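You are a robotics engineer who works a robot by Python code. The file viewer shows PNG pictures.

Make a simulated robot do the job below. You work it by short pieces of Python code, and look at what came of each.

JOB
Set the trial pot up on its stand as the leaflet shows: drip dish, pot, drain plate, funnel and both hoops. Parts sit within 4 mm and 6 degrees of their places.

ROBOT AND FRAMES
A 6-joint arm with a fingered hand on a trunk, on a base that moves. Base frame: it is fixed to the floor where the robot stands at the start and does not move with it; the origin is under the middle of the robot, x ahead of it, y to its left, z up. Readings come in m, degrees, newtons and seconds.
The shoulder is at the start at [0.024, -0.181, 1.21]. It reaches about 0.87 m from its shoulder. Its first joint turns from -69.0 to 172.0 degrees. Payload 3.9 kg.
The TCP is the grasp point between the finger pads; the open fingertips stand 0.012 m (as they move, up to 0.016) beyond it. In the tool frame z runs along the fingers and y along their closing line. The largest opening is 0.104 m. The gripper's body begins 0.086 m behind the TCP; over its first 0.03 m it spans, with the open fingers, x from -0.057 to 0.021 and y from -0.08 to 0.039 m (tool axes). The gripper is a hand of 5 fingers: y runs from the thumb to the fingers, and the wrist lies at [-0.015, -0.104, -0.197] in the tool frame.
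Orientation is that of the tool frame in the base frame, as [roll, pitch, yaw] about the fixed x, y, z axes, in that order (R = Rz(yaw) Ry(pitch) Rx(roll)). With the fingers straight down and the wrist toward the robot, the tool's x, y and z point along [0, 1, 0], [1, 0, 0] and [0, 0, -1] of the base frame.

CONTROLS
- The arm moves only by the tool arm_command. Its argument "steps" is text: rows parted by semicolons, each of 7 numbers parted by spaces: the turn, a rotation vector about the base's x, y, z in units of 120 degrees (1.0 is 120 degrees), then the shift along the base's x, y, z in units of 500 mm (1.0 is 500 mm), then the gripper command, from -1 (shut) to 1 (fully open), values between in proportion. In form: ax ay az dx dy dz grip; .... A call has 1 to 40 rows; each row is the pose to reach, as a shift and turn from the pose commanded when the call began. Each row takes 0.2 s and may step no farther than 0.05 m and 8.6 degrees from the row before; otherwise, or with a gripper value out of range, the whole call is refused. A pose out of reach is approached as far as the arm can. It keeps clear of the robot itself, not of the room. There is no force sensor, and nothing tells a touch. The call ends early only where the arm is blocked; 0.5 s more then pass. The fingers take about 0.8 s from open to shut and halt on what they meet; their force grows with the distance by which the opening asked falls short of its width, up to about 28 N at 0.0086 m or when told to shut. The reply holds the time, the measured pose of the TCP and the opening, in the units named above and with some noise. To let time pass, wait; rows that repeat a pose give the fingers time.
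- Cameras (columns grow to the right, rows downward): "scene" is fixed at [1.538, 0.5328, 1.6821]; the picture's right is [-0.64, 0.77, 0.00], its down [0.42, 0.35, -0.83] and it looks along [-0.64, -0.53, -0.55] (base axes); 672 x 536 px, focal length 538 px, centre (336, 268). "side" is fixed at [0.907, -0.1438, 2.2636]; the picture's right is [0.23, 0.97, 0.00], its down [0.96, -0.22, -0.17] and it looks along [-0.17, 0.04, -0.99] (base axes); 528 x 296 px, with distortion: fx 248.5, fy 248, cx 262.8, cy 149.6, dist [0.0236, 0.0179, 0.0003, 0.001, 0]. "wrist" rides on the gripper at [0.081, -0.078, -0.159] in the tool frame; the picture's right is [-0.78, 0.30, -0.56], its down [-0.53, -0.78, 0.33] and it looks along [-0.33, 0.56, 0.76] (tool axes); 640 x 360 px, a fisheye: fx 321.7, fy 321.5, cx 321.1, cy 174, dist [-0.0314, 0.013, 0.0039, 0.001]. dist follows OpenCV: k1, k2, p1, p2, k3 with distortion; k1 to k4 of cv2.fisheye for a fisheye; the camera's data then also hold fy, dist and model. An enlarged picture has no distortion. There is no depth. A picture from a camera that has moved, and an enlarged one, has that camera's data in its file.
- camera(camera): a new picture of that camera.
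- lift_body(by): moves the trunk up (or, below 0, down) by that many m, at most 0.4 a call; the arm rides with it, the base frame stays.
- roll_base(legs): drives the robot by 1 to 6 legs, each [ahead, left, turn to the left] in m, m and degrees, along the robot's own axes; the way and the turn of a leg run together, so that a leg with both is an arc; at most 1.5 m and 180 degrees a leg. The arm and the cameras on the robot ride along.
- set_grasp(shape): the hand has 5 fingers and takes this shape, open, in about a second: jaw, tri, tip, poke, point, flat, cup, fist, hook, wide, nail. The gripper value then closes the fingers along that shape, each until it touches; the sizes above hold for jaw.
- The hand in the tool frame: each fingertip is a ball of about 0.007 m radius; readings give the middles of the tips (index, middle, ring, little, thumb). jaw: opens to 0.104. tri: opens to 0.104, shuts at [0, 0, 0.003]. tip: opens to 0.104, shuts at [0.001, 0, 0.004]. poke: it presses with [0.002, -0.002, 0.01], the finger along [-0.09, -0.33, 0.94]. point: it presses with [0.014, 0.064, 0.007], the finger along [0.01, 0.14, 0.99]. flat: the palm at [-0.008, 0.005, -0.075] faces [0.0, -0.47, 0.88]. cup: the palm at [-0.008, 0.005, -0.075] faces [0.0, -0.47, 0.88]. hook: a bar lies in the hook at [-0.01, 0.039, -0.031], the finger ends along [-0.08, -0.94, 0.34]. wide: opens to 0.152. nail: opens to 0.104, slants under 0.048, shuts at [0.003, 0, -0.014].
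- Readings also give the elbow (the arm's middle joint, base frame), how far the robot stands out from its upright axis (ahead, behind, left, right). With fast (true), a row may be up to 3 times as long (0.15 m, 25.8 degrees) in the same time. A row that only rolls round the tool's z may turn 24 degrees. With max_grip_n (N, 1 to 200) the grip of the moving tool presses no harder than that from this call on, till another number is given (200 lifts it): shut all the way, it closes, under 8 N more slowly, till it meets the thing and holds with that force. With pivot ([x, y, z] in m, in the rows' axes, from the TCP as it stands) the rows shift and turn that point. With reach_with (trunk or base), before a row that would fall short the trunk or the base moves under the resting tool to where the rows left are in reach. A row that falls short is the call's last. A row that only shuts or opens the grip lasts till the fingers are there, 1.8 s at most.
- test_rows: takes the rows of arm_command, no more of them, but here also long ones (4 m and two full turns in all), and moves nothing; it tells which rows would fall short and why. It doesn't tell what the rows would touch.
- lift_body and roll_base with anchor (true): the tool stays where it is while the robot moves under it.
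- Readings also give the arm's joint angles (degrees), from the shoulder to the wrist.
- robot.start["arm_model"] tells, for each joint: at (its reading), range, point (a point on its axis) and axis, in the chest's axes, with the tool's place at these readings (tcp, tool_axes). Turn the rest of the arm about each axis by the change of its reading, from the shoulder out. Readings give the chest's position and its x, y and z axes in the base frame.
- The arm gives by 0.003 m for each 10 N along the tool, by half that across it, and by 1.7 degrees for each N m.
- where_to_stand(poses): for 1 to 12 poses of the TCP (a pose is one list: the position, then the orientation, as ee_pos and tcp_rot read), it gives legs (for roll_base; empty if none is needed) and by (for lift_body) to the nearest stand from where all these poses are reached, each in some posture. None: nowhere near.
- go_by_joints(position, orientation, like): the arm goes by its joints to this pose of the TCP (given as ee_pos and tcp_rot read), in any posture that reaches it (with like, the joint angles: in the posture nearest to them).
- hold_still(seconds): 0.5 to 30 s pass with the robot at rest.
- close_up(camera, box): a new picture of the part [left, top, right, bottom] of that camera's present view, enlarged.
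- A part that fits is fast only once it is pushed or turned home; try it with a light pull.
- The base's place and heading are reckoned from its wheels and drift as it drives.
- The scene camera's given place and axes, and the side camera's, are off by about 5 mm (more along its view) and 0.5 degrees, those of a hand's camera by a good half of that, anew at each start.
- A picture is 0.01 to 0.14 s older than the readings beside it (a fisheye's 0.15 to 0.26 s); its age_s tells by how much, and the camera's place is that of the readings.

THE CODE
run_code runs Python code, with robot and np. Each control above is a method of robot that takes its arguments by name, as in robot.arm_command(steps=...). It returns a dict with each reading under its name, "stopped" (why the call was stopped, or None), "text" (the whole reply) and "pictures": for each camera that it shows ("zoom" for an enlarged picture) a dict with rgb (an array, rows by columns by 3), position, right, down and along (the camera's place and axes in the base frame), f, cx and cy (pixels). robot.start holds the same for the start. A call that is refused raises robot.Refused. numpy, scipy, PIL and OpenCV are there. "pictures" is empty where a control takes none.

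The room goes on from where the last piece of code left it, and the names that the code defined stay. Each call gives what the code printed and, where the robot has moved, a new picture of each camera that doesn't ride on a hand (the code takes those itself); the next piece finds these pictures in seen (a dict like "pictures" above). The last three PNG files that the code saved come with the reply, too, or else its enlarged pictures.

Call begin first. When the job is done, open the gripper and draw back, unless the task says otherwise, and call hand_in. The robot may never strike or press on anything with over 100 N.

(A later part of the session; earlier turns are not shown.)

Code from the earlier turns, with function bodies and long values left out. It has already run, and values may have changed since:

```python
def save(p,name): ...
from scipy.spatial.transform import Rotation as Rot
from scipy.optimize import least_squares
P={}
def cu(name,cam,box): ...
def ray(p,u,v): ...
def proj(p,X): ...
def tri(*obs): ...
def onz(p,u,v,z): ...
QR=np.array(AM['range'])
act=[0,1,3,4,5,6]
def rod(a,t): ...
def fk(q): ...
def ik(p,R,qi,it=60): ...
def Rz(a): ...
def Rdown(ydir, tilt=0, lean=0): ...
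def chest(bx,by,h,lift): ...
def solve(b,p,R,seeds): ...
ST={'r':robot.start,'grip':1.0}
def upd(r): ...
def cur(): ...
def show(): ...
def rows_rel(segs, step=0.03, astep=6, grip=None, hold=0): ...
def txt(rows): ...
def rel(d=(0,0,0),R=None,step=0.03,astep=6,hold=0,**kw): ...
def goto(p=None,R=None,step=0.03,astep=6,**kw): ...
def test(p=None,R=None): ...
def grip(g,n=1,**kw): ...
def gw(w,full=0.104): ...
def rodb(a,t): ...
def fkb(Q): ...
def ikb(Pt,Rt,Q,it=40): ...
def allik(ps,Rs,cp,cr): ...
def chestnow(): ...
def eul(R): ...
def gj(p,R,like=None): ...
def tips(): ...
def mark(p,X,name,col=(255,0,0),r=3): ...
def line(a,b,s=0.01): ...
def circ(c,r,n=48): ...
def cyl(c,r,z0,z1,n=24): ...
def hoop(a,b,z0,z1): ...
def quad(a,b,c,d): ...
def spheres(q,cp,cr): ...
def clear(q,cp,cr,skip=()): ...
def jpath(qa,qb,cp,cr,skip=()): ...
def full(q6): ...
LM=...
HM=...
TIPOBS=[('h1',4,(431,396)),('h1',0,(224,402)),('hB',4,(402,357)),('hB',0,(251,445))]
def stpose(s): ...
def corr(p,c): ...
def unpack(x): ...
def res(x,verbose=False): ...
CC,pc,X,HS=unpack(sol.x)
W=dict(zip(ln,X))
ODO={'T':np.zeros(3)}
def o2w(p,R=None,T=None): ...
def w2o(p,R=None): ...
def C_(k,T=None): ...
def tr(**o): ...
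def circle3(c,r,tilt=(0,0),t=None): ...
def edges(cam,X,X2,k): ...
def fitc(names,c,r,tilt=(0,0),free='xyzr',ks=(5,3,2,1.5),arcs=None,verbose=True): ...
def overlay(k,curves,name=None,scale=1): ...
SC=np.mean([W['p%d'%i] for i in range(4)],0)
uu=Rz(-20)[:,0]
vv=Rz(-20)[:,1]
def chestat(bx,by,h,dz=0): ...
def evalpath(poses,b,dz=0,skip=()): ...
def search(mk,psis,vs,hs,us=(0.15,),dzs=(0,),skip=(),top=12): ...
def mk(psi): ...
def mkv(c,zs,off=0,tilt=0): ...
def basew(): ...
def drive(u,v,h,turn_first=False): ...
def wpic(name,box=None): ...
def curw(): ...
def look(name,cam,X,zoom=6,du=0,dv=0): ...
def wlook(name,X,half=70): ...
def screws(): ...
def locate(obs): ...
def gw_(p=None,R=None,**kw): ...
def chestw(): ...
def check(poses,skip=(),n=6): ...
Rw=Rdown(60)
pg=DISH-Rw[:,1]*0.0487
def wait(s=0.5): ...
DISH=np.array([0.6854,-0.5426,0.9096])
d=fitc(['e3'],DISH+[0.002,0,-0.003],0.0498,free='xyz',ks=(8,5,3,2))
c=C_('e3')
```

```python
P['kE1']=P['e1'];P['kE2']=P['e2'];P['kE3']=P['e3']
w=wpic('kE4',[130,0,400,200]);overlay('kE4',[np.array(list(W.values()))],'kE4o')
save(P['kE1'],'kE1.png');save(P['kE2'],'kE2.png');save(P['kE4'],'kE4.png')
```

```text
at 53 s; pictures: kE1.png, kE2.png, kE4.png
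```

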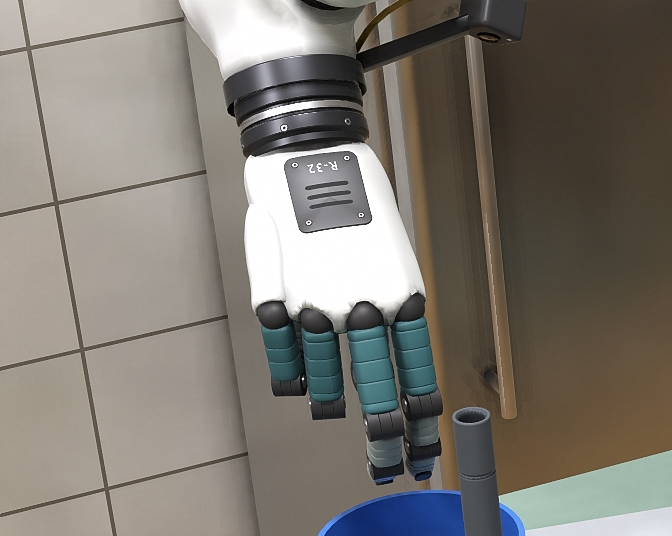

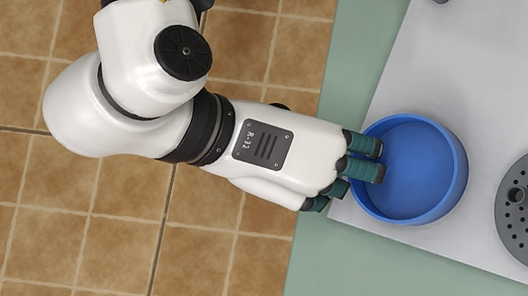

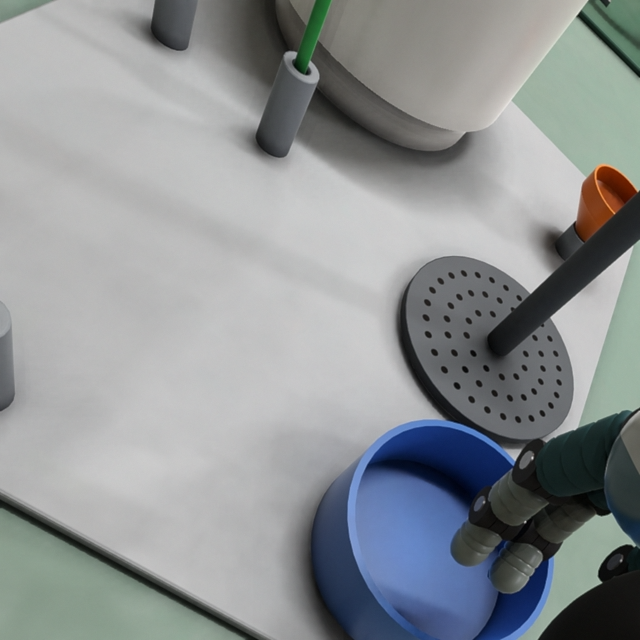

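```python
Rw=Rdown(60);pg=DISH-Rw[:,1]*0.0482
gw_((pg[0],pg[1],0.92),Rw,step=0.015)
gw_((pg[0],pg[1],0.8995),Rw,step=0.01)
grip(-1,2,max_grip_n=15);print(ST['r']['opening'],ST['r']['fingertips'],curw()[0])
rel((0,0,0.03),step=0.008);wait();print(ST['r']['opening'],curw()[0])
look('d1','scene',DISH+[0,0,0.03]);look('d2','side',DISH+[0,0,0.03]);wlook('d3',DISH+[0,0,0.03],110);
```

```text
world [ 0.6586 -0.5841  0.9184] psi 60.2 z-axis [ 0.0058 -0.0074 -1.    ] q [15.1, 52.5, 0.0, 69.4, 81.5, -72.2, -61.5] open 0.0353
world [ 0.6619 -0.5841  0.9008] psi 60.3 z-axis [-0.0013  0.0048 -1.    ] q [17.7, 49.9, 0.0, 64.5, 79.8, -72.8, -64.8] open 0.0353
0.0 [[0.0091, 0.006, 0.0038], [-0.0073, 0.0074, 0.0037], [-0.0245, -0.0067, -0.0591], [-0.0359, -0.0088, -0.0654], [-0.0003, -0.0071, 0.0032]] [ 0.6624 -0.584   0.9005]
0.0 [ 0.6628 -0.5844  0.9297]
at 58 s; pictures: scene, side, d1.png, d2.png, d3.png
```

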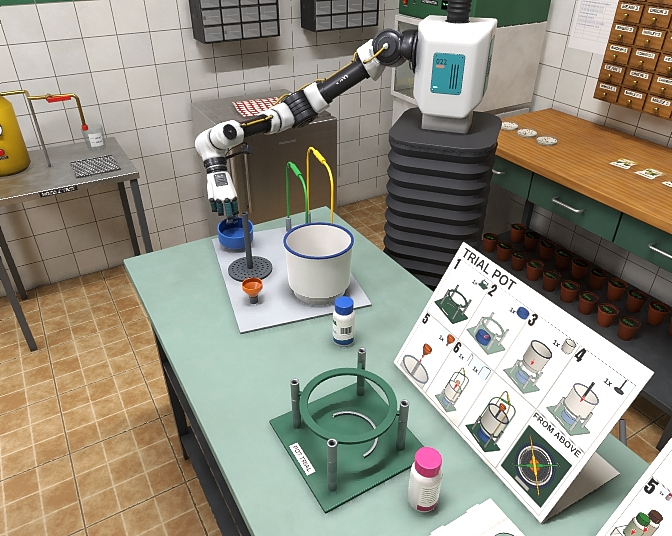

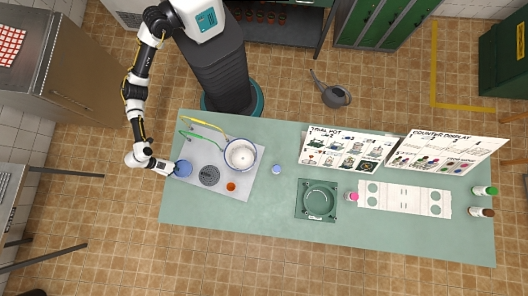

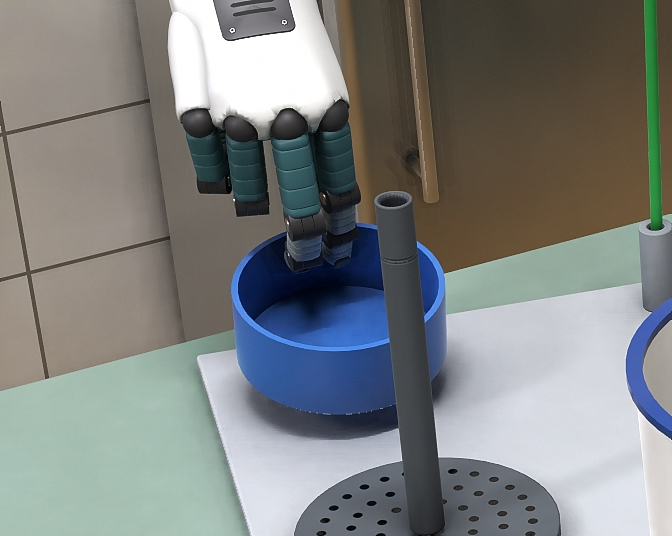

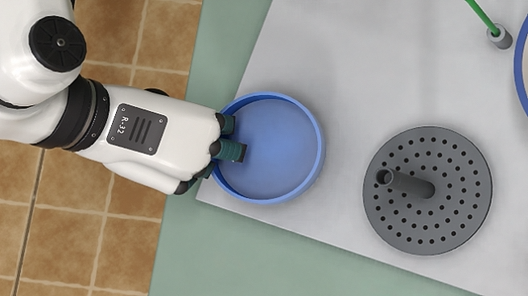

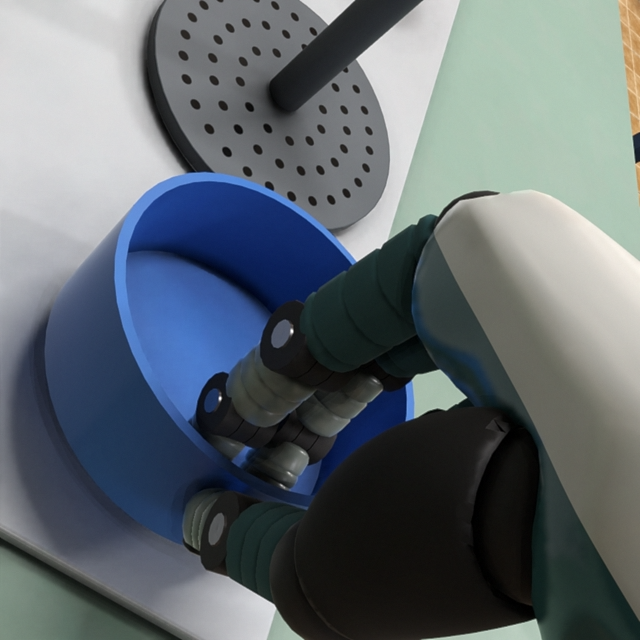

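```python
def topts(k,pts): return [ray(C_(k),*p) for p in pts]
def fitpts(obs,c,r,tilt=(0,0),free='xyzab'):
    x=np.r_[c,r,tilt];idx=[i for i,ch in enumerate('xyzrab') if ch in free];cams={k:C_(k) for k in obs};t=np.linspace(0,2*np.pi,1440)
    def f(y):
        z=x.copy();z[idx]=y;X=circle3(z[:3],z[3],z[4:],t);out=[]
        for k,pts in obs.items():
            uv=proj(cams[k],X)
            for p in pts:
                j=np.argmin(np.linalg.norm(uv-p,axis=1)[:-1]);d=uv[j+1]-uv[j];d/=np.linalg.norm(d);e=np.array(p)-uv[j];out.append(d[0]*e[1]-d[1]*e[0])
        return np.array(out)
    s=least_squares(f,x[idx],x_scale=0.01,diff_step=None);x[idx]=s.x;print('pts fit',x[:4],'tilt',np.degrees(x[4:]).round(2),'res',s.fun.round(1));return x
d=fitpts({'d1':[(231,287),(445,285),(340,351),(280,339),(365,223),(270,240)],'d2':[(265,91),(320,145),(263,204),(225,185)]},DISH+[0,0,0.02],0.0498)
d=fitc(['d1','d2'],d[:3],0.0498,d[4:],free='xyzab',ks=(2,1.5));overlay('d1',[circle3(d[:3],d[3],d[4:])],'d1')
def inhand(d):
    p,R=curw();n=Rot.from_rotvec([d[4],d[5],0]).as_matrix()[:,2];return R.T@(d[:3]-p),R.T@n
DH=inhand(d);print(DH)
gw_((pg[0],pg[1],1.24),Rw)
```

```text
pts fit [ 0.6848 -0.5421  0.931   0.0498] tilt [-8.04  3.54] res [ 1.2 -0.9  1.4 -1.6  0.5 -0.7  0.2 -1.5  1.1 -3.8]
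c [ 0.6848 -0.543   0.9307] r 0.0498 tilt [-8.86  3.74] n 190 med 0.23
(array([ 0.0015,  0.0469, -0.0008]), array([ 0.0232,  0.1693, -0.9853]))
world [ 0.6604 -0.5833  1.24  ] psi 59.8 z-axis [-0.0045  0.0026 -1.    ] q [44.0, 66.8, 0.0, 83.7, 88.7, -102.9, -35.0] open 0.0
at 61 s; pictures: scene, side, d1.png
```

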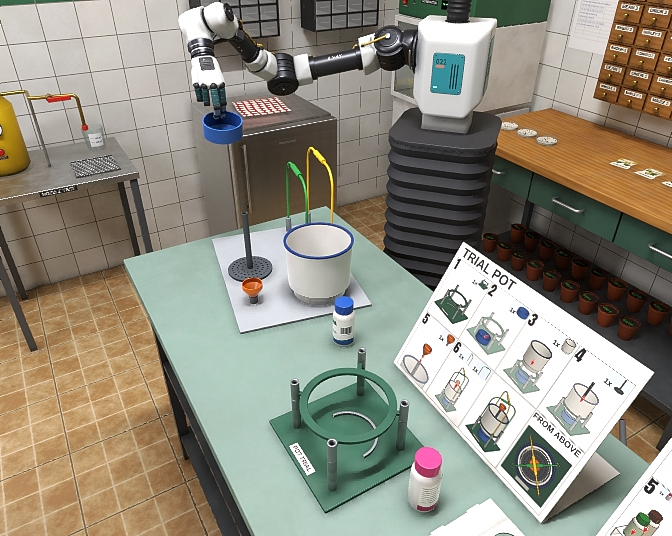

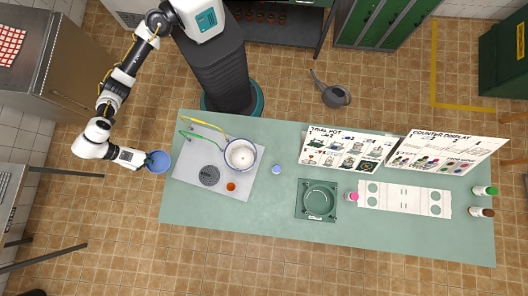

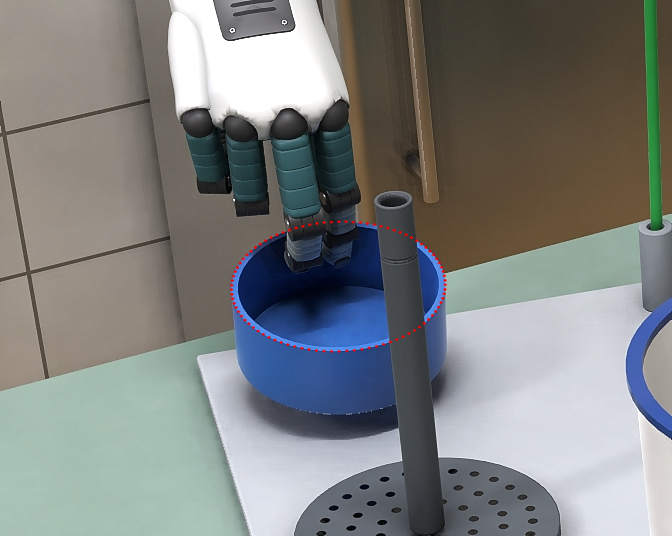

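```python
def simpath(q,b,dz,poses,skip=(),n=8,vb=True):
    cp,cr=chestat(*b,dz);q=np.array(q,float);t,R,_,_=fk(q);p0=cr@t+cp;Ra=cr@R;m=99;c=(9,'');jump=0
    for p,R in poses:
        dv=Rot.from_matrix(R@Ra.T).as_rotvec()
        for s in np.linspace(0,1,n+1)[1:]:
            qn,e=ik(cr.T@(p0+(np.array(p)-p0)*s-cp),cr.T@Rot.from_rotvec(dv*s).as_matrix()@Ra,q)
            if e>1e-3:
                if vb: print('IK fails',p,s,qn.round())
                return None
            jump=max(jump,np.abs(qn-q).max());q=qn
            m=min(m,np.minimum(q-QR[:,0],QR[:,1]-q)[act].min());c=min(c,clear(q,cp,cr,skip))
        p0=np.array(p);Ra=R
        if vb: print('  at',np.round(p,3),q.round(),'margin %.0f'%m,c,'jump %.0f'%jump)
    return q
for v,h,dz,psi in [(0.28,50,-0.15,-15),(0.2,60,-0.1,-15),(0.25,55,-0.12,-15),(0.25,55,-0.17,-15),(0.2,60,-0.17,-15)]:
    b=0.15*uu+v*vv;print(v,h,dz,psi)
    for m,c,qs in evalpath(mkv(SC,(0.90,0.93,0.96,1.0,1.03,1.06,1.1,1.15),0.02)(psi),(b[0],b[1],h),dz,('posts',)):
        print('  ',round(m),c,[q[act].round().astype(int).tolist() for q in qs[::2]],qs[-1][act].round())
```

```text
0.28 50 -0.15 -15
   1 (-0.016, 'leaf') [[8, 62, 92, 29, -81, 68], [9, 70, 96, 37, -85, 70], [20, 72, 96, 39, -94, 65], [40, 62, 92, 28, -108, 50]] [  56.   55.   86.   16. -114.   38.]
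   34 (0.05, 'leaf') [[-32, 102, 96, 51, -52, 101], [-14, 94, 98, 52, -66, 88], [0, 93, 99, 56, -77, 79], [2, 103, 98, 67, -77, 78]] [  1. 112.  95.  76. -75.  75.]
0.2 60 -0.1 -15
0.25 55 -0.12 -15
0.25 55 -0.17 -15
0.2 60 -0.17 -15
at 61 s; pictures: none, as the robot has not moved
```

```python
def sing(q):
    t,R,pts,ax=fk(np.array(q,float));J=np.vstack([np.cross(ax,t-pts).T,0.3*ax.T]);return np.linalg.svd(J)[1][-1]*np.sign(np.linalg.det(J))
def search(mk,psis,vs,hs,us=(0.15,),dzs=(0,),skip=(),top=8):
    R_=[]
    for psi in psis:
      ps=mk(psi)
      for u in us:
        for v in vs:
          for h in hs:
            for dz in dzs:
                b=u*uu+v*vv
                for m,c,qs in evalpath(ps,(b[0],b[1],h),dz,skip):
                    s=np.array([sing(q) for q in qs]);sm=np.abs(s).min()*(1 if abs(np.sign(s).sum())==len(s) else 0)
                    R_.append((min(m/15,c[0]/0.04,sm/0.03),psi,u,v,h,dz,round(m),c,'sv %.3f'%(sm*np.sign(s[0])),qs[0][act].round().astype(int).tolist(),qs[-1][act].round().astype(int).tolist()))
    R_.sort(key=lambda x:-x[0])
    for r in R_[:top]: print('%.2f'%r[0],*r[1:])
    return R_
print(sing(ST['r']['joint angles']),sing(full([15,54,72,83,-73,-58])),sing(full([67,16,76,21,-107,-10])),sing(full([0,93,99,56,-77,79])))
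r_=search(mkv(SC,(0.90,0.95,1.0,1.05,1.1),0.02),[-20,-10,0,10],[0.0,0.1,0.2,0.28],[20,30,40,50,60,70],dzs=(0,-0.1,-0.2,-0.28),skip=('posts',),top=16)
```

```text
-0.04739658007127299 -0.064071070028495 -0.1025495200844128 0.02243618158619207
1.47 10 0.15 0.1 60 -0.2 22 (0.064, 'table') sv 0.047 [-39, 115, 81, 75, -31, 76] [-18, 125, 74, 101, -51, 49]
1.46 10 0.15 0.2 50 -0.2 22 (0.064, 'table') sv 0.052 [-34, 114, 90, 67, -31, 77] [-13, 125, 85, 99, -49, 49]
1.29 0 0.15 0.1 60 -0.2 19 (0.06, 'leaf') sv 0.051 [-42, 119, 80, 75, -35, 88] [-21, 128, 74, 99, -54, 62]
1.28 0 0.15 0.2 50 -0.2 19 (0.061, 'leaf') sv 0.057 [-37, 118, 90, 66, -36, 90] [-16, 128, 85, 96, -52, 62]
1.15 -20 0.15 0.28 50 -0.2 32 (0.046, 'leaf') sv 0.037 [-22, 101, 98, 56, -62, 98] [-2, 115, 94, 78, -75, 81]
1.05 -10 0.15 0.1 60 -0.2 16 (0.053, 'leaf') sv 0.053 [-45, 124, 79, 80, -39, 97] [-25, 131, 72, 100, -57, 72]
1.03 -10 0.15 0.2 50 -0.2 15 (0.054, 'leaf') sv 0.061 [-40, 123, 90, 69, -40, 101] [-19, 132, 85, 96, -55, 73]
1.02 10 0.15 0.28 40 -0.2 15 (0.064, 'table') sv 0.048 [-37, 120, 93, 66, -25, 78] [-16, 132, 88, 107, -41, 43]
1.00 -20 0.15 0.28 50 -0.1 15 (0.057, 'leaf') sv 0.042 [-51, 114, 91, 52, -41, 121] [-8, 104, 98, 64, -73, 88]
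0.97 -20 0.15 0.28 50 -0.28 20 (0.039, 'leaf') sv 0.037 [-7, 100, 99, 61, -74, 89] [-4, 127, 85, 93, -73, 73]
0.97 -20 0.15 0.1 70 -0.28 23 (0.041, 'leaf') sv 0.029 [-8, 98, 81, 62, -77, 89] [-11, 124, 64, 91, -78, 72]
0.93 10 0.15 0.0 70 -0.2 17 (0.064, 'table') sv 0.028 [-49, 119, 64, 97, -28, 66] [-30, 127, 54, 114, -51, 42]
0.92 -20 0.15 0.1 70 -0.2 35 (0.046, 'leaf') sv 0.028 [-24, 99, 81, 63, -64, 98] [-6, 112, 75, 77, -79, 81]
0.90 0 0.15 0.0 70 -0.2 14 (0.055, 'leaf') sv 0.032 [-52, 123, 63, 97, -33, 77] [-34, 129, 53, 112, -54, 53]
0.88 10 0.15 0.1 60 -0.28 13 (0.064, 'table') sv 0.042 [-26, 116, 81, 83, -42, 64] [-20, 134, 61, 118, -56, 36]
0.88 0 0.15 0.28 40 -0.2 13 (0.061, 'leaf') sv 0.054 [-39, 123, 94, 63, -30, 92] [-17, 134, 89, 101, -45, 58]
at 61 s; pictures: none, as the robot has not moved
```

```python
r=drive(0.15,0.2,52,turn_first=True)
print(curw()[0],ST['r']['opening'])
cp,cr=chestw();Rw=Rdown(-10);pt=SC-Rw[:,1]*0.04;pt[2]=1.30
q,e=ik(cr.T@(pt-cp),cr.T@Rw,full([-19,132,85,96,-55,73]));print(q.round(),e,jpath(ST['r']['joint angles'],q,cp,cr))
qa=np.array(ST['r']['joint angles'])
for s in np.linspace(0,1,6):
    t,R,_,_=fk(qa+(q-qa)*s);print(cr@t+cp,(cr@R)[:,2])
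```

```text
t 66.7 pos [0.8898, 0.1457, 1.241] rot [-179.9, -0.3, -178.0] open 0.0 q [43.8, 66.9, 0.0, 83.8, 88.9, -102.8, -34.9] elbow [0.6664, -0.0743, 1.2744] base [0.2072, 0.1309, 51.8] trunk [-0.449, 0.008]
base u,v,h 0.1487 0.1979 51.8
[0.89   0.1499 1.241 ] 0.0
[-19. 129.   0.  88.  92. -58.  77.] 1.4680125158602747e-05 ((0.173, 'leaf'), np.float64(1.235))
[0.8881 0.1534 1.2432] [-0.0007 -0.0025 -1.    ]
[0.9049 0.0894 1.2359] [-0.1505 -0.0899 -0.9845]
[0.922  0.0502 1.2502] [-0.221  -0.0947 -0.9707]
[0.9416 0.0431 1.2754] [-0.1997 -0.0676 -0.9775]
[0.9612 0.0722 1.2972] [-0.1112 -0.0372 -0.9931]
[0.9739 0.1355 1.3   ] [ 0.  0. -1.]
at 67 s; pictures: scene, side
```

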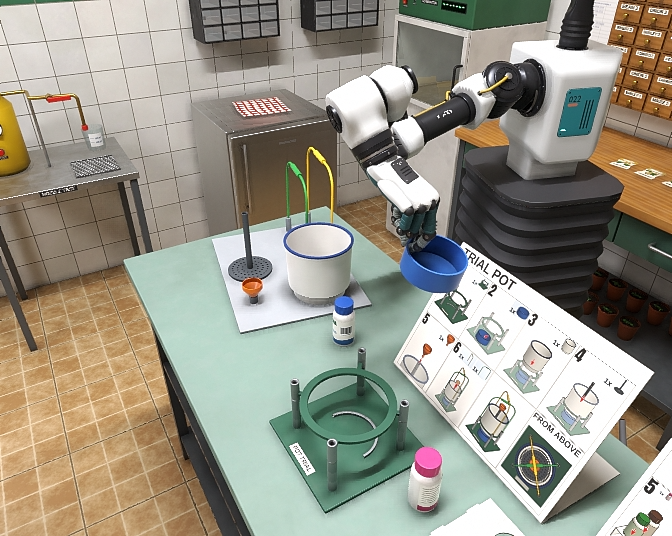

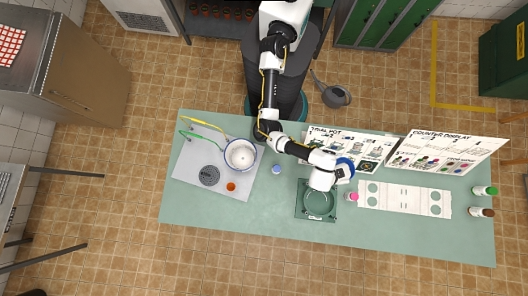

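```python
def gjw(p,R,like): po,Ro=w2o(p,R);return gj(po,Ro,like)
gjw(pt,Rw,q);wait()
look('kF1','scene',screws().mean(0));look('kF2','side',screws().mean(0),dv=3);wlook('kF3',SC,80)
print(proj(C_('kF1'),screws()),proj(C_('kF2'),screws()),proj(C_('kF3'),[W['p%d'%i] for i in range(4)]))
```

```text
Traceback (most recent call last):
  File "code37", line 3, in <module>
    gjw(pt,Rw,q);wait()
    ~~~^^^^^^^^^
  File "code37", line 2, in gjw
    def gjw(p,R,like): po,Ro=w2o(p,R);return gj(po,Ro,like)
                                             ~~^^^^^^^^^^^^
  File "code13", line 5, in gj
    r=upd(robot.go_by_joints(position=[float(x) for x in p],orientation=eul(R),**kw));show();return r
          ~~~~~~~~~~~~~~~~~~^^^^^^^^^^^^^^^^^^^^^^^^^^^^^^^^^^^^^^^^^^^^^^^^^^^^^^^^
Refused: it found no way there; nothing moved
at 67 s; pictures: scene, side
```

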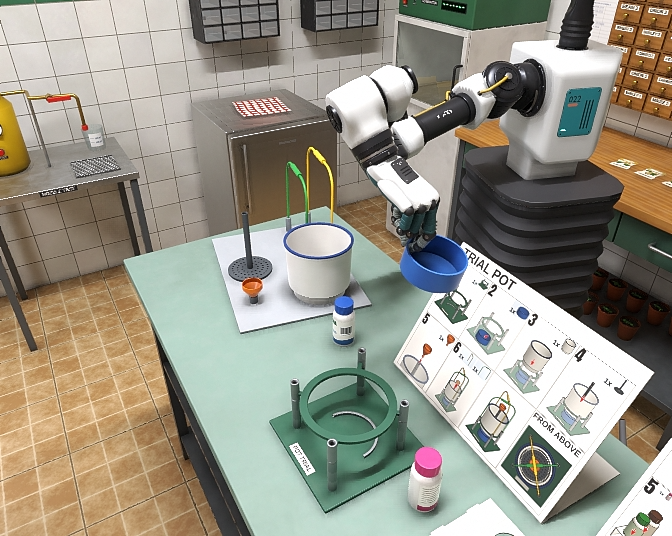

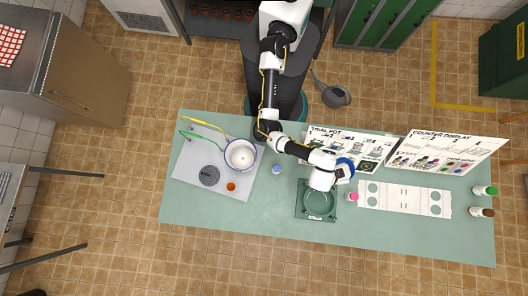

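```python
def testw(p,R): po,Ro=w2o(p,R);print(test(po,Ro).split('\n')[0])
for z,psi in [(1.3,-10),(1.24,-10),(1.2,-10),(1.24,20),(1.2,30),(1.24,50)]:
    p=np.array([pt[0],pt[1],z]);print(z,psi);testw(p,Rdown(psi))
    Q,mg=allik([p],[Rdown(psi)],cp,cr);U=[]
    for q_,m in zip(Q[0],mg[0]):
        if m>0 and all(np.abs(q_-x).max()>3 for x in U): U.append(q_);print('    ',q_.round(),round(m),'%.3f'%sing(q_),clear(q_,cp,cr))
```

```text
1.3 -10
every row is in reach
     [  63.   41.    0.   75.    0. -111.   29.] 4 -0.077 (0.075, 'leaf')
     [-19. 129.   0.  88.  92. -58.  77.] 18 0.065 (0.296, 'leaf')
1.24 -10
every row is in reach
     [  51.   44.    0.   81.    8. -107.   37.] 8 -0.072 (0.055, 'leaf')
     [-22. 124.   0.  93.  82. -56.  85.] 23 0.066 (0.242, 'leaf')
1.2 -10
every row is in reach
     [-26. 121.   0.  94.  77. -54.  89.] 26 0.066 (0.208, 'leaf')
     [  43.   46.    0.   84.   11. -104.   42.] 11 -0.071 (0.057, 'leaf')
1.24 20
every row is in reach
     [ 44.  57.   0.  86.  38. -98.  21.] 17 -0.053 (0.12, 'leaf')
     [-14. 114.   0.  91.  87. -47.  47.] 33 0.049 (0.264, 'leaf')
1.2 30
every row is in reach
     [ 33.  63.   0.  87.  50. -87.  16.] 28 -0.046 (0.153, 'leaf')
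     [-16. 110.   0.  90.  90. -41.  34.] 37 0.040 (0.245, 'leaf')
1.24 50
every row is in reach
     [-20. 121.   0.  76. 133. -41. -15.] 26 0.030 (0.29, 'posts')
     [ 47.  61.   0.  78.  58. -94.  -9.] 21 -0.048 (0.144, 'leaf')
at 67 s; pictures: scene, side
```

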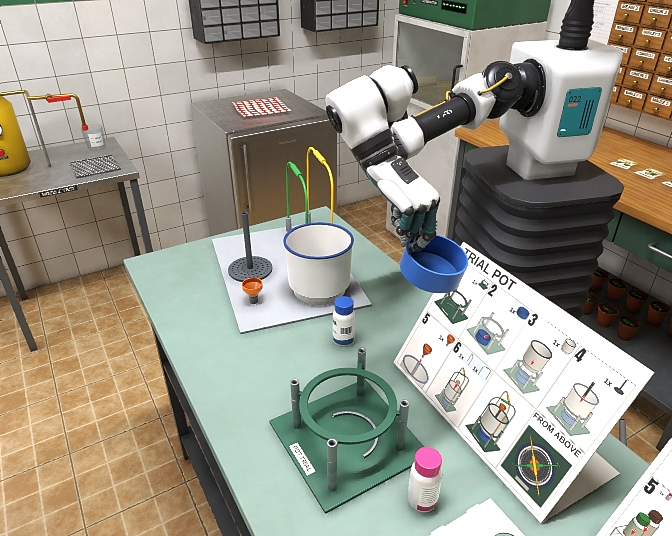

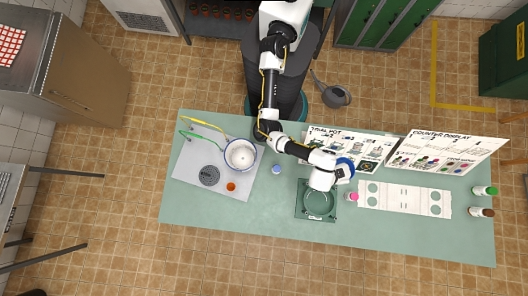

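```python
def sols(p,R,cp=None,cr=None):
    if cp is None: cp,cr=chestw()
    Q,mg=allik([p],[R],cp,cr);U=[]
    for q_,m in zip(Q[0],mg[0]):
        if m>0 and all(np.abs(q_-x).max()>3 for x in U): U.append(q_)
    return sorted(U,key=sing)
for x,y,z in [(0.95,0.11,1.2),(0.93,0.09,1.2),(0.91,0.07,1.2),(0.95,0.11,1.15),(0.93,0.09,1.15),(0.96,0.05,1.2),(0.94,0.02,1.2)]:
  for psi in [30,10]:
    print((x,y,z),psi,[(q_[act].round().astype(int).tolist(),round(sing(q_),3),clear(q_,cp,cr)[0]) for q_ in sols((x,y,z),Rdown(psi))])
```

```text
(0.95, 0.11, 1.2) 30 []
(0.95, 0.11, 1.2) 10 [([16, 77, 100, 51, -83, 49], np.float64(-0.013), 0.174), ([4, 90, 101, 60, -71, 57], np.float64(0.013), 0.207)]
(0.93, 0.09, 1.2) 30 []
(0.93, 0.09, 1.2) 10 []
(0.91, 0.07, 1.2) 30 []
(0.91, 0.07, 1.2) 10 []
(0.95, 0.11, 1.15) 30 []
(0.95, 0.11, 1.15) 10 []
(0.93, 0.09, 1.15) 30 []
(0.93, 0.09, 1.15) 10 []
(0.96, 0.05, 1.2) 30 []
(0.96, 0.05, 1.2) 10 []
(0.94, 0.02, 1.2) 30 []
(0.94, 0.02, 1.2) 10 []
at 67 s; pictures: none, as the robot has not moved
```

```python
check([((0.974,0.135,1.24),Rdown(20)),((0.96,0.12,1.2),Rdown(10))])
gw_((0.974,0.135,1.24),Rdown(20));gw_((0.96,0.12,1.2),Rdown(10))
ss=sols((0.96,0.12,1.205),Rdown(8));print([s.round() for s in ss])
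try:
    gjw((0.96,0.12,1.205),Rdown(8),ss[-1]);print(sing(ST['r']['joint angles']))
except Exception as e: print(e)
```

```text
margin 18 (0.121, 'leaf') [ 28.  64.   0.  95.  41. -92.  39.]
world [0.9756 0.1346 1.2369] psi 20.2 z-axis [ 0.0006 -0.0016 -1.    ] q [44.2, 56.3, 0.0, 86.8, 36.9, -98.3, 20.5] open 0.0
world [0.9589 0.1205 1.202 ] psi 9.5 z-axis [-0.0011 -0.0037 -1.    ] q [29.2, 63.2, 0.0, 95.5, 39.2, -94.4, 39.2] open 0.0
[array([ 30.,  63.,   0.,  94.,  38., -95.,  40.]), array([-10., 104.,   0.,  98.,  69., -58.,  65.])]
t 73.2 pos [0.9599, 0.1174, 1.2046] rot [-179.9, -0.1, 98.3] open 0.0 q [-9.8, 104.2, 0.0, 99.3, 68.1, -58.6, 65.9] elbow [0.634, -0.1398, 1.4292] base [0.2072, 0.1309, 51.8] trunk [-0.449, 0.008]
0.04385400892786369
at 73 s; pictures: scene, side
```

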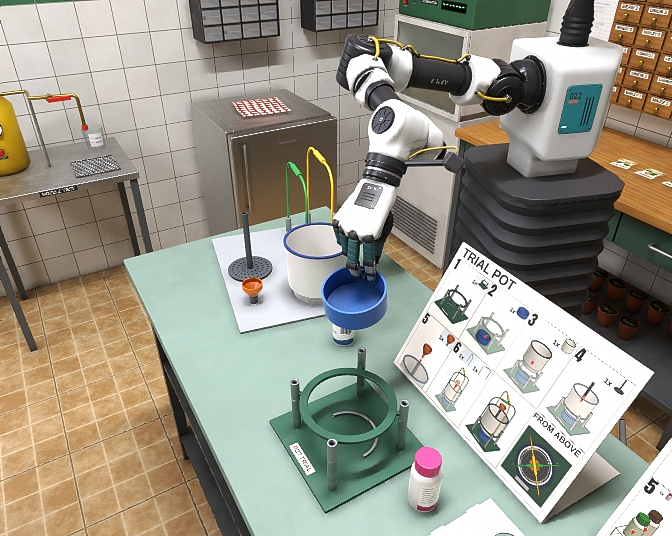

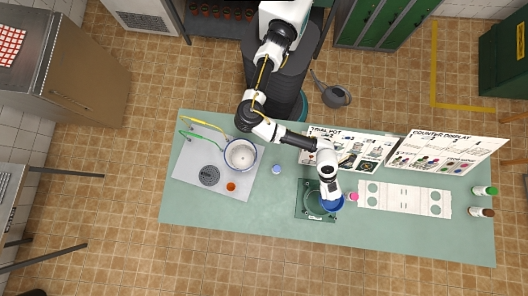

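```python
Rw=Rdown(-10);gw_((pt[0],pt[1],1.30),Rw)
upd(robot.lift_body(by=-0.2));show();wait();print(curw()[0],ST['r']['chest position'],ST['r']['chest axes'])
look('kF1','scene',screws().mean(0)-[0,0,0.07],4);look('kF2','side',screws().mean(0),dv=3);wlook('kF3',SC,100)
print(proj(C_('kF1'),screws()),proj(C_('kF2'),screws()),proj(C_('kF3'),[W['p%d'%i] for i in range(4)]))
```

```text
world [0.9757 0.1333 1.2995] psi -10.2 z-axis [-0.0041 -0.0028 -1.    ] q [-19.0, 129.3, 0.0, 89.1, 91.0, -58.5, 78.3] open 0.0
t 77.6 pos [0.974, 0.1304, 1.1018] rot [-179.9, 0.1, 79.8] open 0.0 q [-3.8, 122.4, 0.0, 95.2, 84.0, -66.0, 78.8] elbow [0.631, -0.0784, 1.3185] base [0.2072, 0.1309, 51.8] trunk [-0.256, 0.201]
[0.973  0.1349 1.1011] [0.2107, 0.1261, 1.1514] [[0.6142, 0.7817, -0.1078], [-0.786, 0.6182, 0.0042], [0.0699, 0.0822, 0.9942]]
[[347.1505  78.6948]
 [388.4853 104.7377]
 [298.4082 140.9897]
 [340.6942 167.6362]] [[250.9952 110.9905]
 [286.284  110.3974]
 [247.3374 148.4198]
 [282.2776 146.7007]] [[402.3614 634.5992]
 [ 29.8275 325.7852]
 [300.032    7.8579]
 [562.3848 270.2413]]
at 78 s; pictures: scene, side, kF1.png, kF2.png, kF3.png
```

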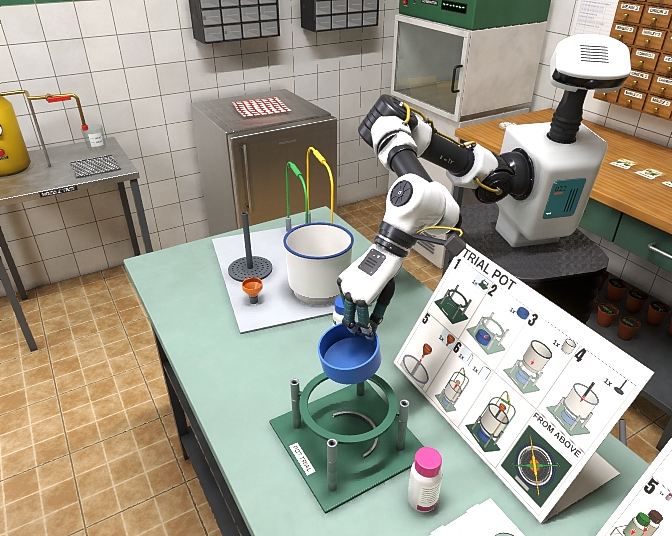

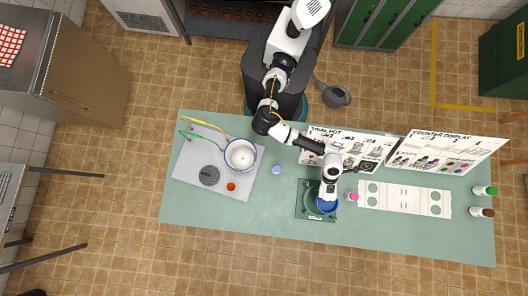

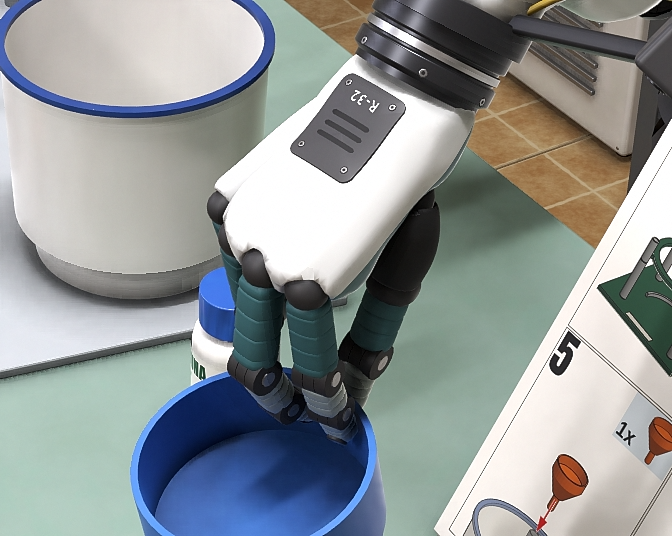

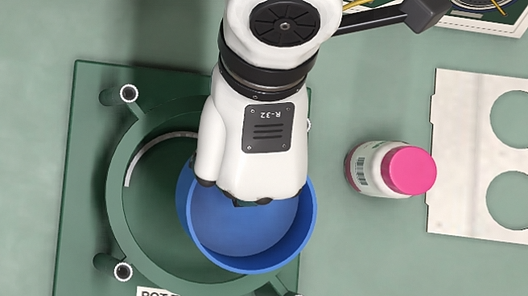

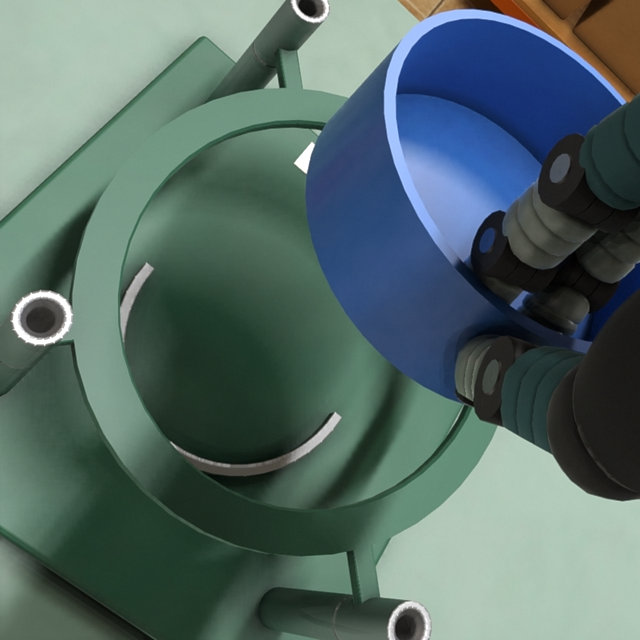

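```python
print(ST['r']['stands out'])
LM['p0']['kF3']=(410,624);LM['p1']['kF3']=(42,318);LM['p2']['kF3']=(311,4)
LM['p0']['kF2']=(128,93);LM['p3']['kF2']=(123,271)
LM['ga']={'c_stand':(273,226),'s_stand':(206,141),'wC1':(318,449),'wD1':(351,495),'kF3':(338,416)}
LM['gb']={'c_stand':(360,342),'s_stand':(309,154),'wC1':(297,261),'kF3':(150,266)}
LM['g2']={'s_hoops':(330,250),'wA1':(211,358),'kE4':(301,68)}
LM['tube']['kE1']=(472,415)
del HM['b']['sB']
for k,d in {'kE1':dict(a=(295,164),b=(346,157),c=(309,222),d=(361,214)),'kE2':dict(a=(238,153),b=(249,124),c=(277,165),d=(287,136)),'kF1':dict(a=(350,82),b=(392,107),c=(301,143),d=(344,170)),'kF2':dict(a=(253,110),b=(287,109),c=(249,147),d=(284,146))}.items():
    for n,uv in d.items(): HM[n][k]=uv
CIRC=[('kE3',DISH,0.0498,[(280,151),(164,270),(180,207),(330,479),(453,360),(217,420),(360,172)])]
# group: (stand index, sigma pos, sigma rot)
G={'A':(0,4e-4,.1),'Aw':(0,4e-4,.1),'B':(0,4e-4,.1),'Bw':(0,2e-3,.3),'C':(0,5e-4,.1),'Cw':(0,2e-3,.3),'D':(0,7e-4,.15),'Dw':(0,3e-3,.3),'E':(1,3e-4,.07),'F':(2,3e-4,.07)}
grp={'h1':'A','wA1':'Aw','hB':'B','sB':'B','wB1':'Bw','wB2':'Bw','hC2':'C','sC':'C','wC1':'Cw','wC2':'Cw','hD':'D','sD':'D','wD1':'Dw','kE1':'E','kE2':'E','kE3':'E','kE4':'E','kF1':'F','kF2':'F','kF3':'F'}
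def BA(verbose=True):
    global CC,HS,W
    ln=list(LM);gn=list(G);ns=max(g[0] for g in G.values())
    X0=[W[n] if n in W else tri(*[(C_(k),*uv) for k,uv in LM[n].items()])[0] for n in ln]
    sz=np.cumsum([18,6*len(gn),3*ns,3*len(ln),12])
    def un(x): return dict(zip(['scene','side','wrist'],x[:18].reshape(3,6))),dict(zip(gn,x[sz[0]:sz[1]].reshape(-1,6))),np.vstack([np.zeros(3),x[sz[1]:sz[2]].reshape(-1,3)]),x[sz[2]:sz[3]].reshape(-1,3),x[sz[3]:].reshape(-1,3)
    keys=set([k for n in ln for k in LM[n]]+list(grp));SP={k:stpose(P[k]['state']) for k in grp};tt=np.linspace(0,2*np.pi,720)
    def res(x,vb=False):
        cc,pc,Ts,X,H=un(x);r=[];cams={k:corr(P[k],cc[P[k]['cam']]) for k in keys}
        def M(k):
            p,R=SP[k];d=pc[grp[k]];T=Ts[G[grp[k]][0]];A=Rz(np.degrees(T[2]));dR=Rot.from_rotvec(d[3:]).as_matrix()
            return A@dR,A@(p+d[:3]-dR@p)+[T[0],T[1],0]
        Ms={k:M(k) for k in grp}
        def pr(k,Y):
            if P[k]['cam']=='wrist': A,b=Ms[k];Y=(Y-b)@A
            return proj(cams[k],Y)
        def add(e,*t):
            r.extend(e)
            if vb and np.abs(e).max()>1.5: print(*t,np.round(e,1))
        for i,n in enumerate(ln):
            for k,uv in LM[n].items(): add(pr(k,X[i])[0]-uv,n,k)
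        for i,n in enumerate('abcd'):
            for k,uv in HM[n].items(): A,b=Ms[k];p,R=SP[k];add(proj(cams[k],A@(R@H[i]+p)+b)[0]-uv,n,k)
        for k,j,uv in TIPOBS:
            A,b=Ms[k];p,R=SP[k];add((proj(cams[k],A@(R@np.array(P[k]['state']['fingertips'][j])+p)+b)[0]-uv)/2.5,'tip',k)
        for k,c,rad,pts in CIRC:
            uv=pr(k,circle3(c,rad,t=tt))
            for p in pts:
                j=np.argmin(np.linalg.norm(uv-p,axis=1)[:-1]);d=uv[j+1]-uv[j];d/=np.linalg.norm(d);e=np.array(p)-uv[j];add([(d[0]*e[1]-d[1]*e[0])/2],'circ',k,p)
        for c in ['scene','side']: r+=list(cc[c][:3]/[0.004,0.004,0.008])+list(cc[c][3:]/np.radians(0.5))
        r+=list(cc['wrist'][:3]/[0.002,0.002,0.004])+list(cc['wrist'][3:]/np.radians(0.3))
        for g in gn: r+=list(pc[g][:3]/G[g][1])+list(pc[g][3:]/np.radians(G[g][2]))
        r+=list(Ts[1:,2]/0.02)
        z=X[:4,2];r+=list((z-z.mean())/0.0002);z=X[4:8,2];r+=list((z-z.mean())/0.0003)
        return np.array(r)
    x0=np.r_[CC['scene'],CC['side'],CC['wrist'],np.zeros(6*len(gn)+3*ns),np.ravel(X0),HS.ravel()]
    s=least_squares(res,x0,x_scale=0.01,loss='soft_l1',f_scale=1.5,max_nfev=30);res(s.x,verbose);cc,pc,Ts,X,H=un(s.x)
    print('rms',np.sqrt(np.mean(s.fun**2)))
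    for c in cc: print(c,cc[c][:3],np.degrees(cc[c][3:]))
    for g in gn: print(g,pc[g][:3],np.degrees(pc[g][3:]).round(2))
    Ts[:,2]=np.degrees(Ts[:,2]);print(Ts);print(X[:4]-[W['p%d'%i] for i in range(4)],H-HS)
    return cc,dict(zip(ln,X)),H,Ts
out=BA()
```

```text
[0.512, 0.315, 0.284, 0.653]
p0 kF3 [-0.2  1.7]
rms 0.4648168290711526
scene [0.0017 0.0013 0.0046] [ 0.0195  0.2569 -0.0624]
side [-0.0038  0.0036 -0.0035] [ 0.1563 -0.0287 -0.1516]
wrist [-0.0034 -0.0007 -0.0049] [-0.1059 -0.2304 -0.0601]
A [ 0.0001 -0.     -0.0001] [0. 0. 0.]
Aw [-0.     -0.0001 -0.0001] [-0.02  0.03 -0.05]
B [-0.0004  0.0002 -0.0002] [-0.05 -0.05 -0.01]
Bw [0.0027 0.0004 0.001 ] [ 0.07 -0.12  0.22]
C [ 0.0001 -0.0001  0.0005] [0.01 0.01 0.  ]
Cw [0.0006 0.0023 0.0007] [-0.11  0.    0.02]
D [ 0.0003 -0.0003  0.0001] [0.04 0.04 0.04]
Dw [0.0009 0.0004 0.002 ] [0.08 0.12 0.18]
E [ 0. -0.  0.] [-0.01  0.    0.  ]
F [ 0.      0.     -0.0001] [0.02 0.01 0.  ]
[[ 0.      0.      0.    ]
 [-0.0052 -0.0017  0.4438]
 [-0.0006 -0.0008  0.4124]]
[[-0.0002  0.0011  0.0007]
 [-0.0009  0.0011  0.0007]
 [-0.0006  0.0011  0.0008]
 [-0.0004  0.0012  0.0007]] [[ 0.0009  0.0014 -0.0005]
 [ 0.0008  0.001  -0.0005]
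 [ 0.0008  0.0013 -0.0006]
 [ 0.0008  0.0013 -0.0007]]
at 78 s; pictures: none, as the robot has not moved
```

```python
CC,W,HS,Ts=out;ODO['T']=Ts[2].copy()
for k in grp: P[k]['T']=Ts[G[grp[k]][0]].copy()
SC=np.mean([W['p%d'%i] for i in range(4)],0);print('SC',SC,W['ga'],W['gb'])
ro=fitc(['c_stand','s_stand','kF3'],[SC[0],SC[1],0.9617],0.0857,ks=(3,2,1.5))
p,R=curw();c=p+R@DH[0];n=R@DH[1]
d=fitc(['kF1','kF2','kF3'],c,0.0498,(-n[1],n[0]),free='xyzab',ks=(6,4,3,2,1.5));DH=inhand(d);print(DH)
overlay('kF1',[circle3(d[:3],d[3],d[4:])],'o1');overlay('kF3',[circle3(d[:3],d[3],d[4:]),circle3(ro[:3],ro[3]),circle3(ro[:3],0.072)],'o2')
check([((p[0],p[1],0.97),R),((p[0]+0.02,p[1]-0.005,0.9),R)],skip=('posts',))
```

```text
SC [1.0128 0.1296 0.9863] [0.9943 0.0794 0.8754] [1.031  0.1807 0.8755]
c [1.0128 0.1298 0.9617] r 0.0857 tilt [0. 0.] n 283 med 0.24
c [1.0171 0.1298 1.1005] r 0.0498 tilt [-1.68 10.6 ] n 144 med 0.46
(array([0.0007, 0.0464, 0.0005]), array([ 0.0565,  0.1745, -0.983 ]))
margin 28 (0.052, 'leaf') [-30. 114.   0.  93.  63. -47.  98.]
at 78 s; pictures: o1.png, o2.png
```

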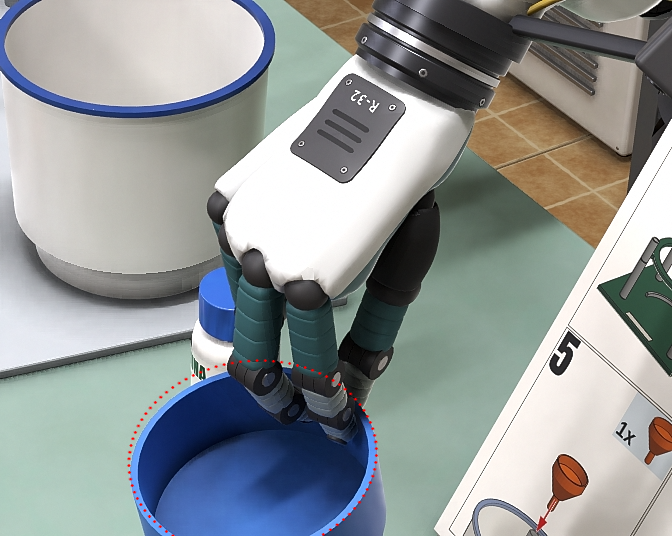

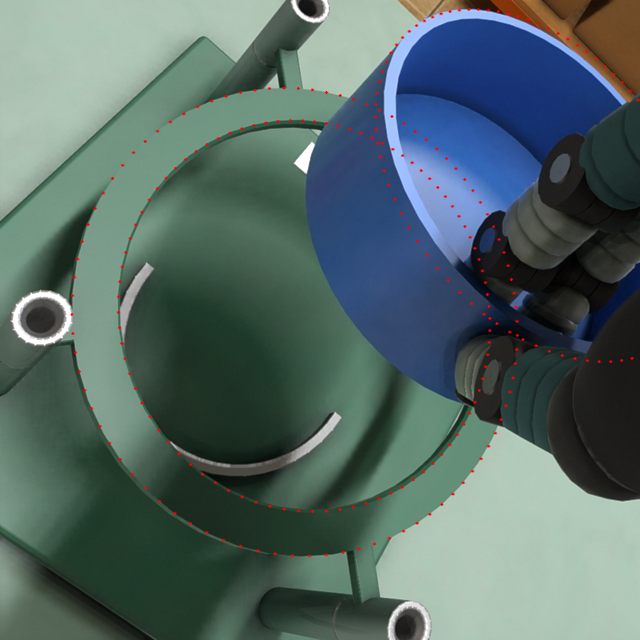

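```python
d=fitpts({'kF1':[(131,465),(200,378),(150,420),(377,460)],'kF3':[(383,100),(465,9),(425,238),(620,92)],'kF2':[(317,210),(255,274),(187,210)]},d[:3],0.0498,d[4:])
d=fitc(['kF1','kF2','kF3'],d[:3],0.0498,d[4:],free='xyzab',ks=(3,2,1.5));DH=inhand(d);print(DH)
overlay('kF1',[circle3(d[:3],d[3],d[4:])],'o1');overlay('kF3',[circle3(d[:3],d[3],d[4:])],'o2');
```

```text
pts fit [1.0166 0.1303 1.1006 0.0498] tilt [ 2.64 11.82] res [ 0.6 -0.7 -1.8  1.4 -1.6 -2.9  0.1  1.3  2.4  3.3 -2.9]
c [1.0166 0.1297 1.1008] r 0.0498 tilt [ 2.29 12.79] n 131 med 0.31
(array([0.0006, 0.046 , 0.0002]), array([-0.0049,  0.2231, -0.9748]))
at 78 s; pictures: o1.png, o2.png
```

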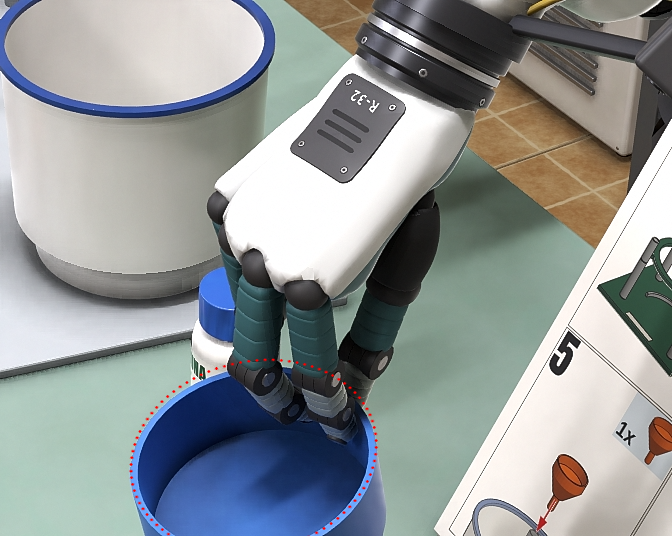

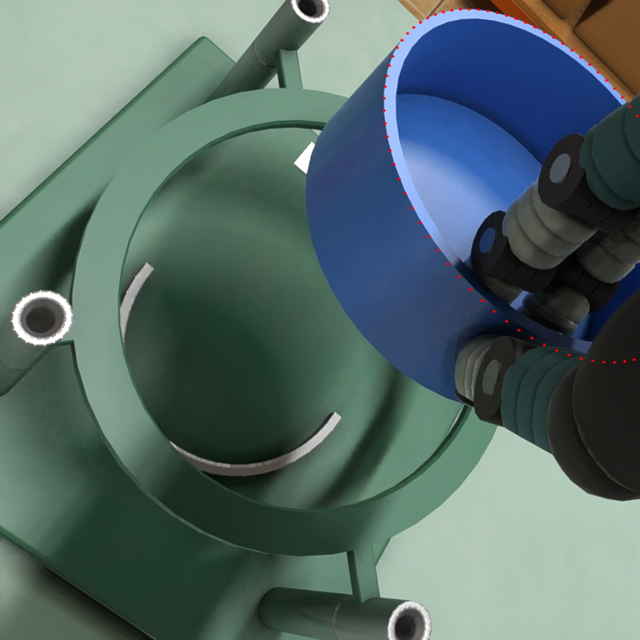

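```python
Rw=Rdown(-10);yv=Rw[:,1];xv=Rw[:,0]
def at(s,z,x=0): p=SC+yv*s+xv*x;p[2]=z;return p
gw_(at(-0.039,1.035),Rw,step=0.02);gw_(at(-0.039,1.0),Rw,step=0.012);gw_(at(-0.038,0.965),Rw,step=0.01);gw_(at(-0.036,0.948),Rw,step=0.008);wait()
look('d1','scene',SC-[0,0,0.03],4);wlook('d3',SC-[0,0,0.04],130);
```

```text
world [0.974  0.1353 1.0351] psi -10.1 z-axis [ 0.0006  0.0034 -1.    ] q [-6.9, 114.1, 0.0, 98.8, 73.0, -65.2, 84.8] open 0.0
world [0.9752 0.1381 0.9999] psi -10.1 z-axis [ 0.0003  0.0017 -1.    ] q [-10.4, 111.8, 0.0, 99.6, 68.7, -63.2, 88.2] open 0.0
world [0.9738 0.1345 0.964 ] psi -9.8 z-axis [ 0.0028 -0.004  -1.    ] q [-14.3, 109.4, 0.0, 100.0, 64.0, -61.2, 91.3] open 0.0
world [0.9785 0.1358 0.948 ] psi -9.8 z-axis [-0.0049  0.0026 -1.    ] q [-18.0, 110.6, 0.0, 98.6, 64.3, -57.7, 92.9] open 0.0
at 84 s; pictures: scene, side, d1.png, d3.png
```

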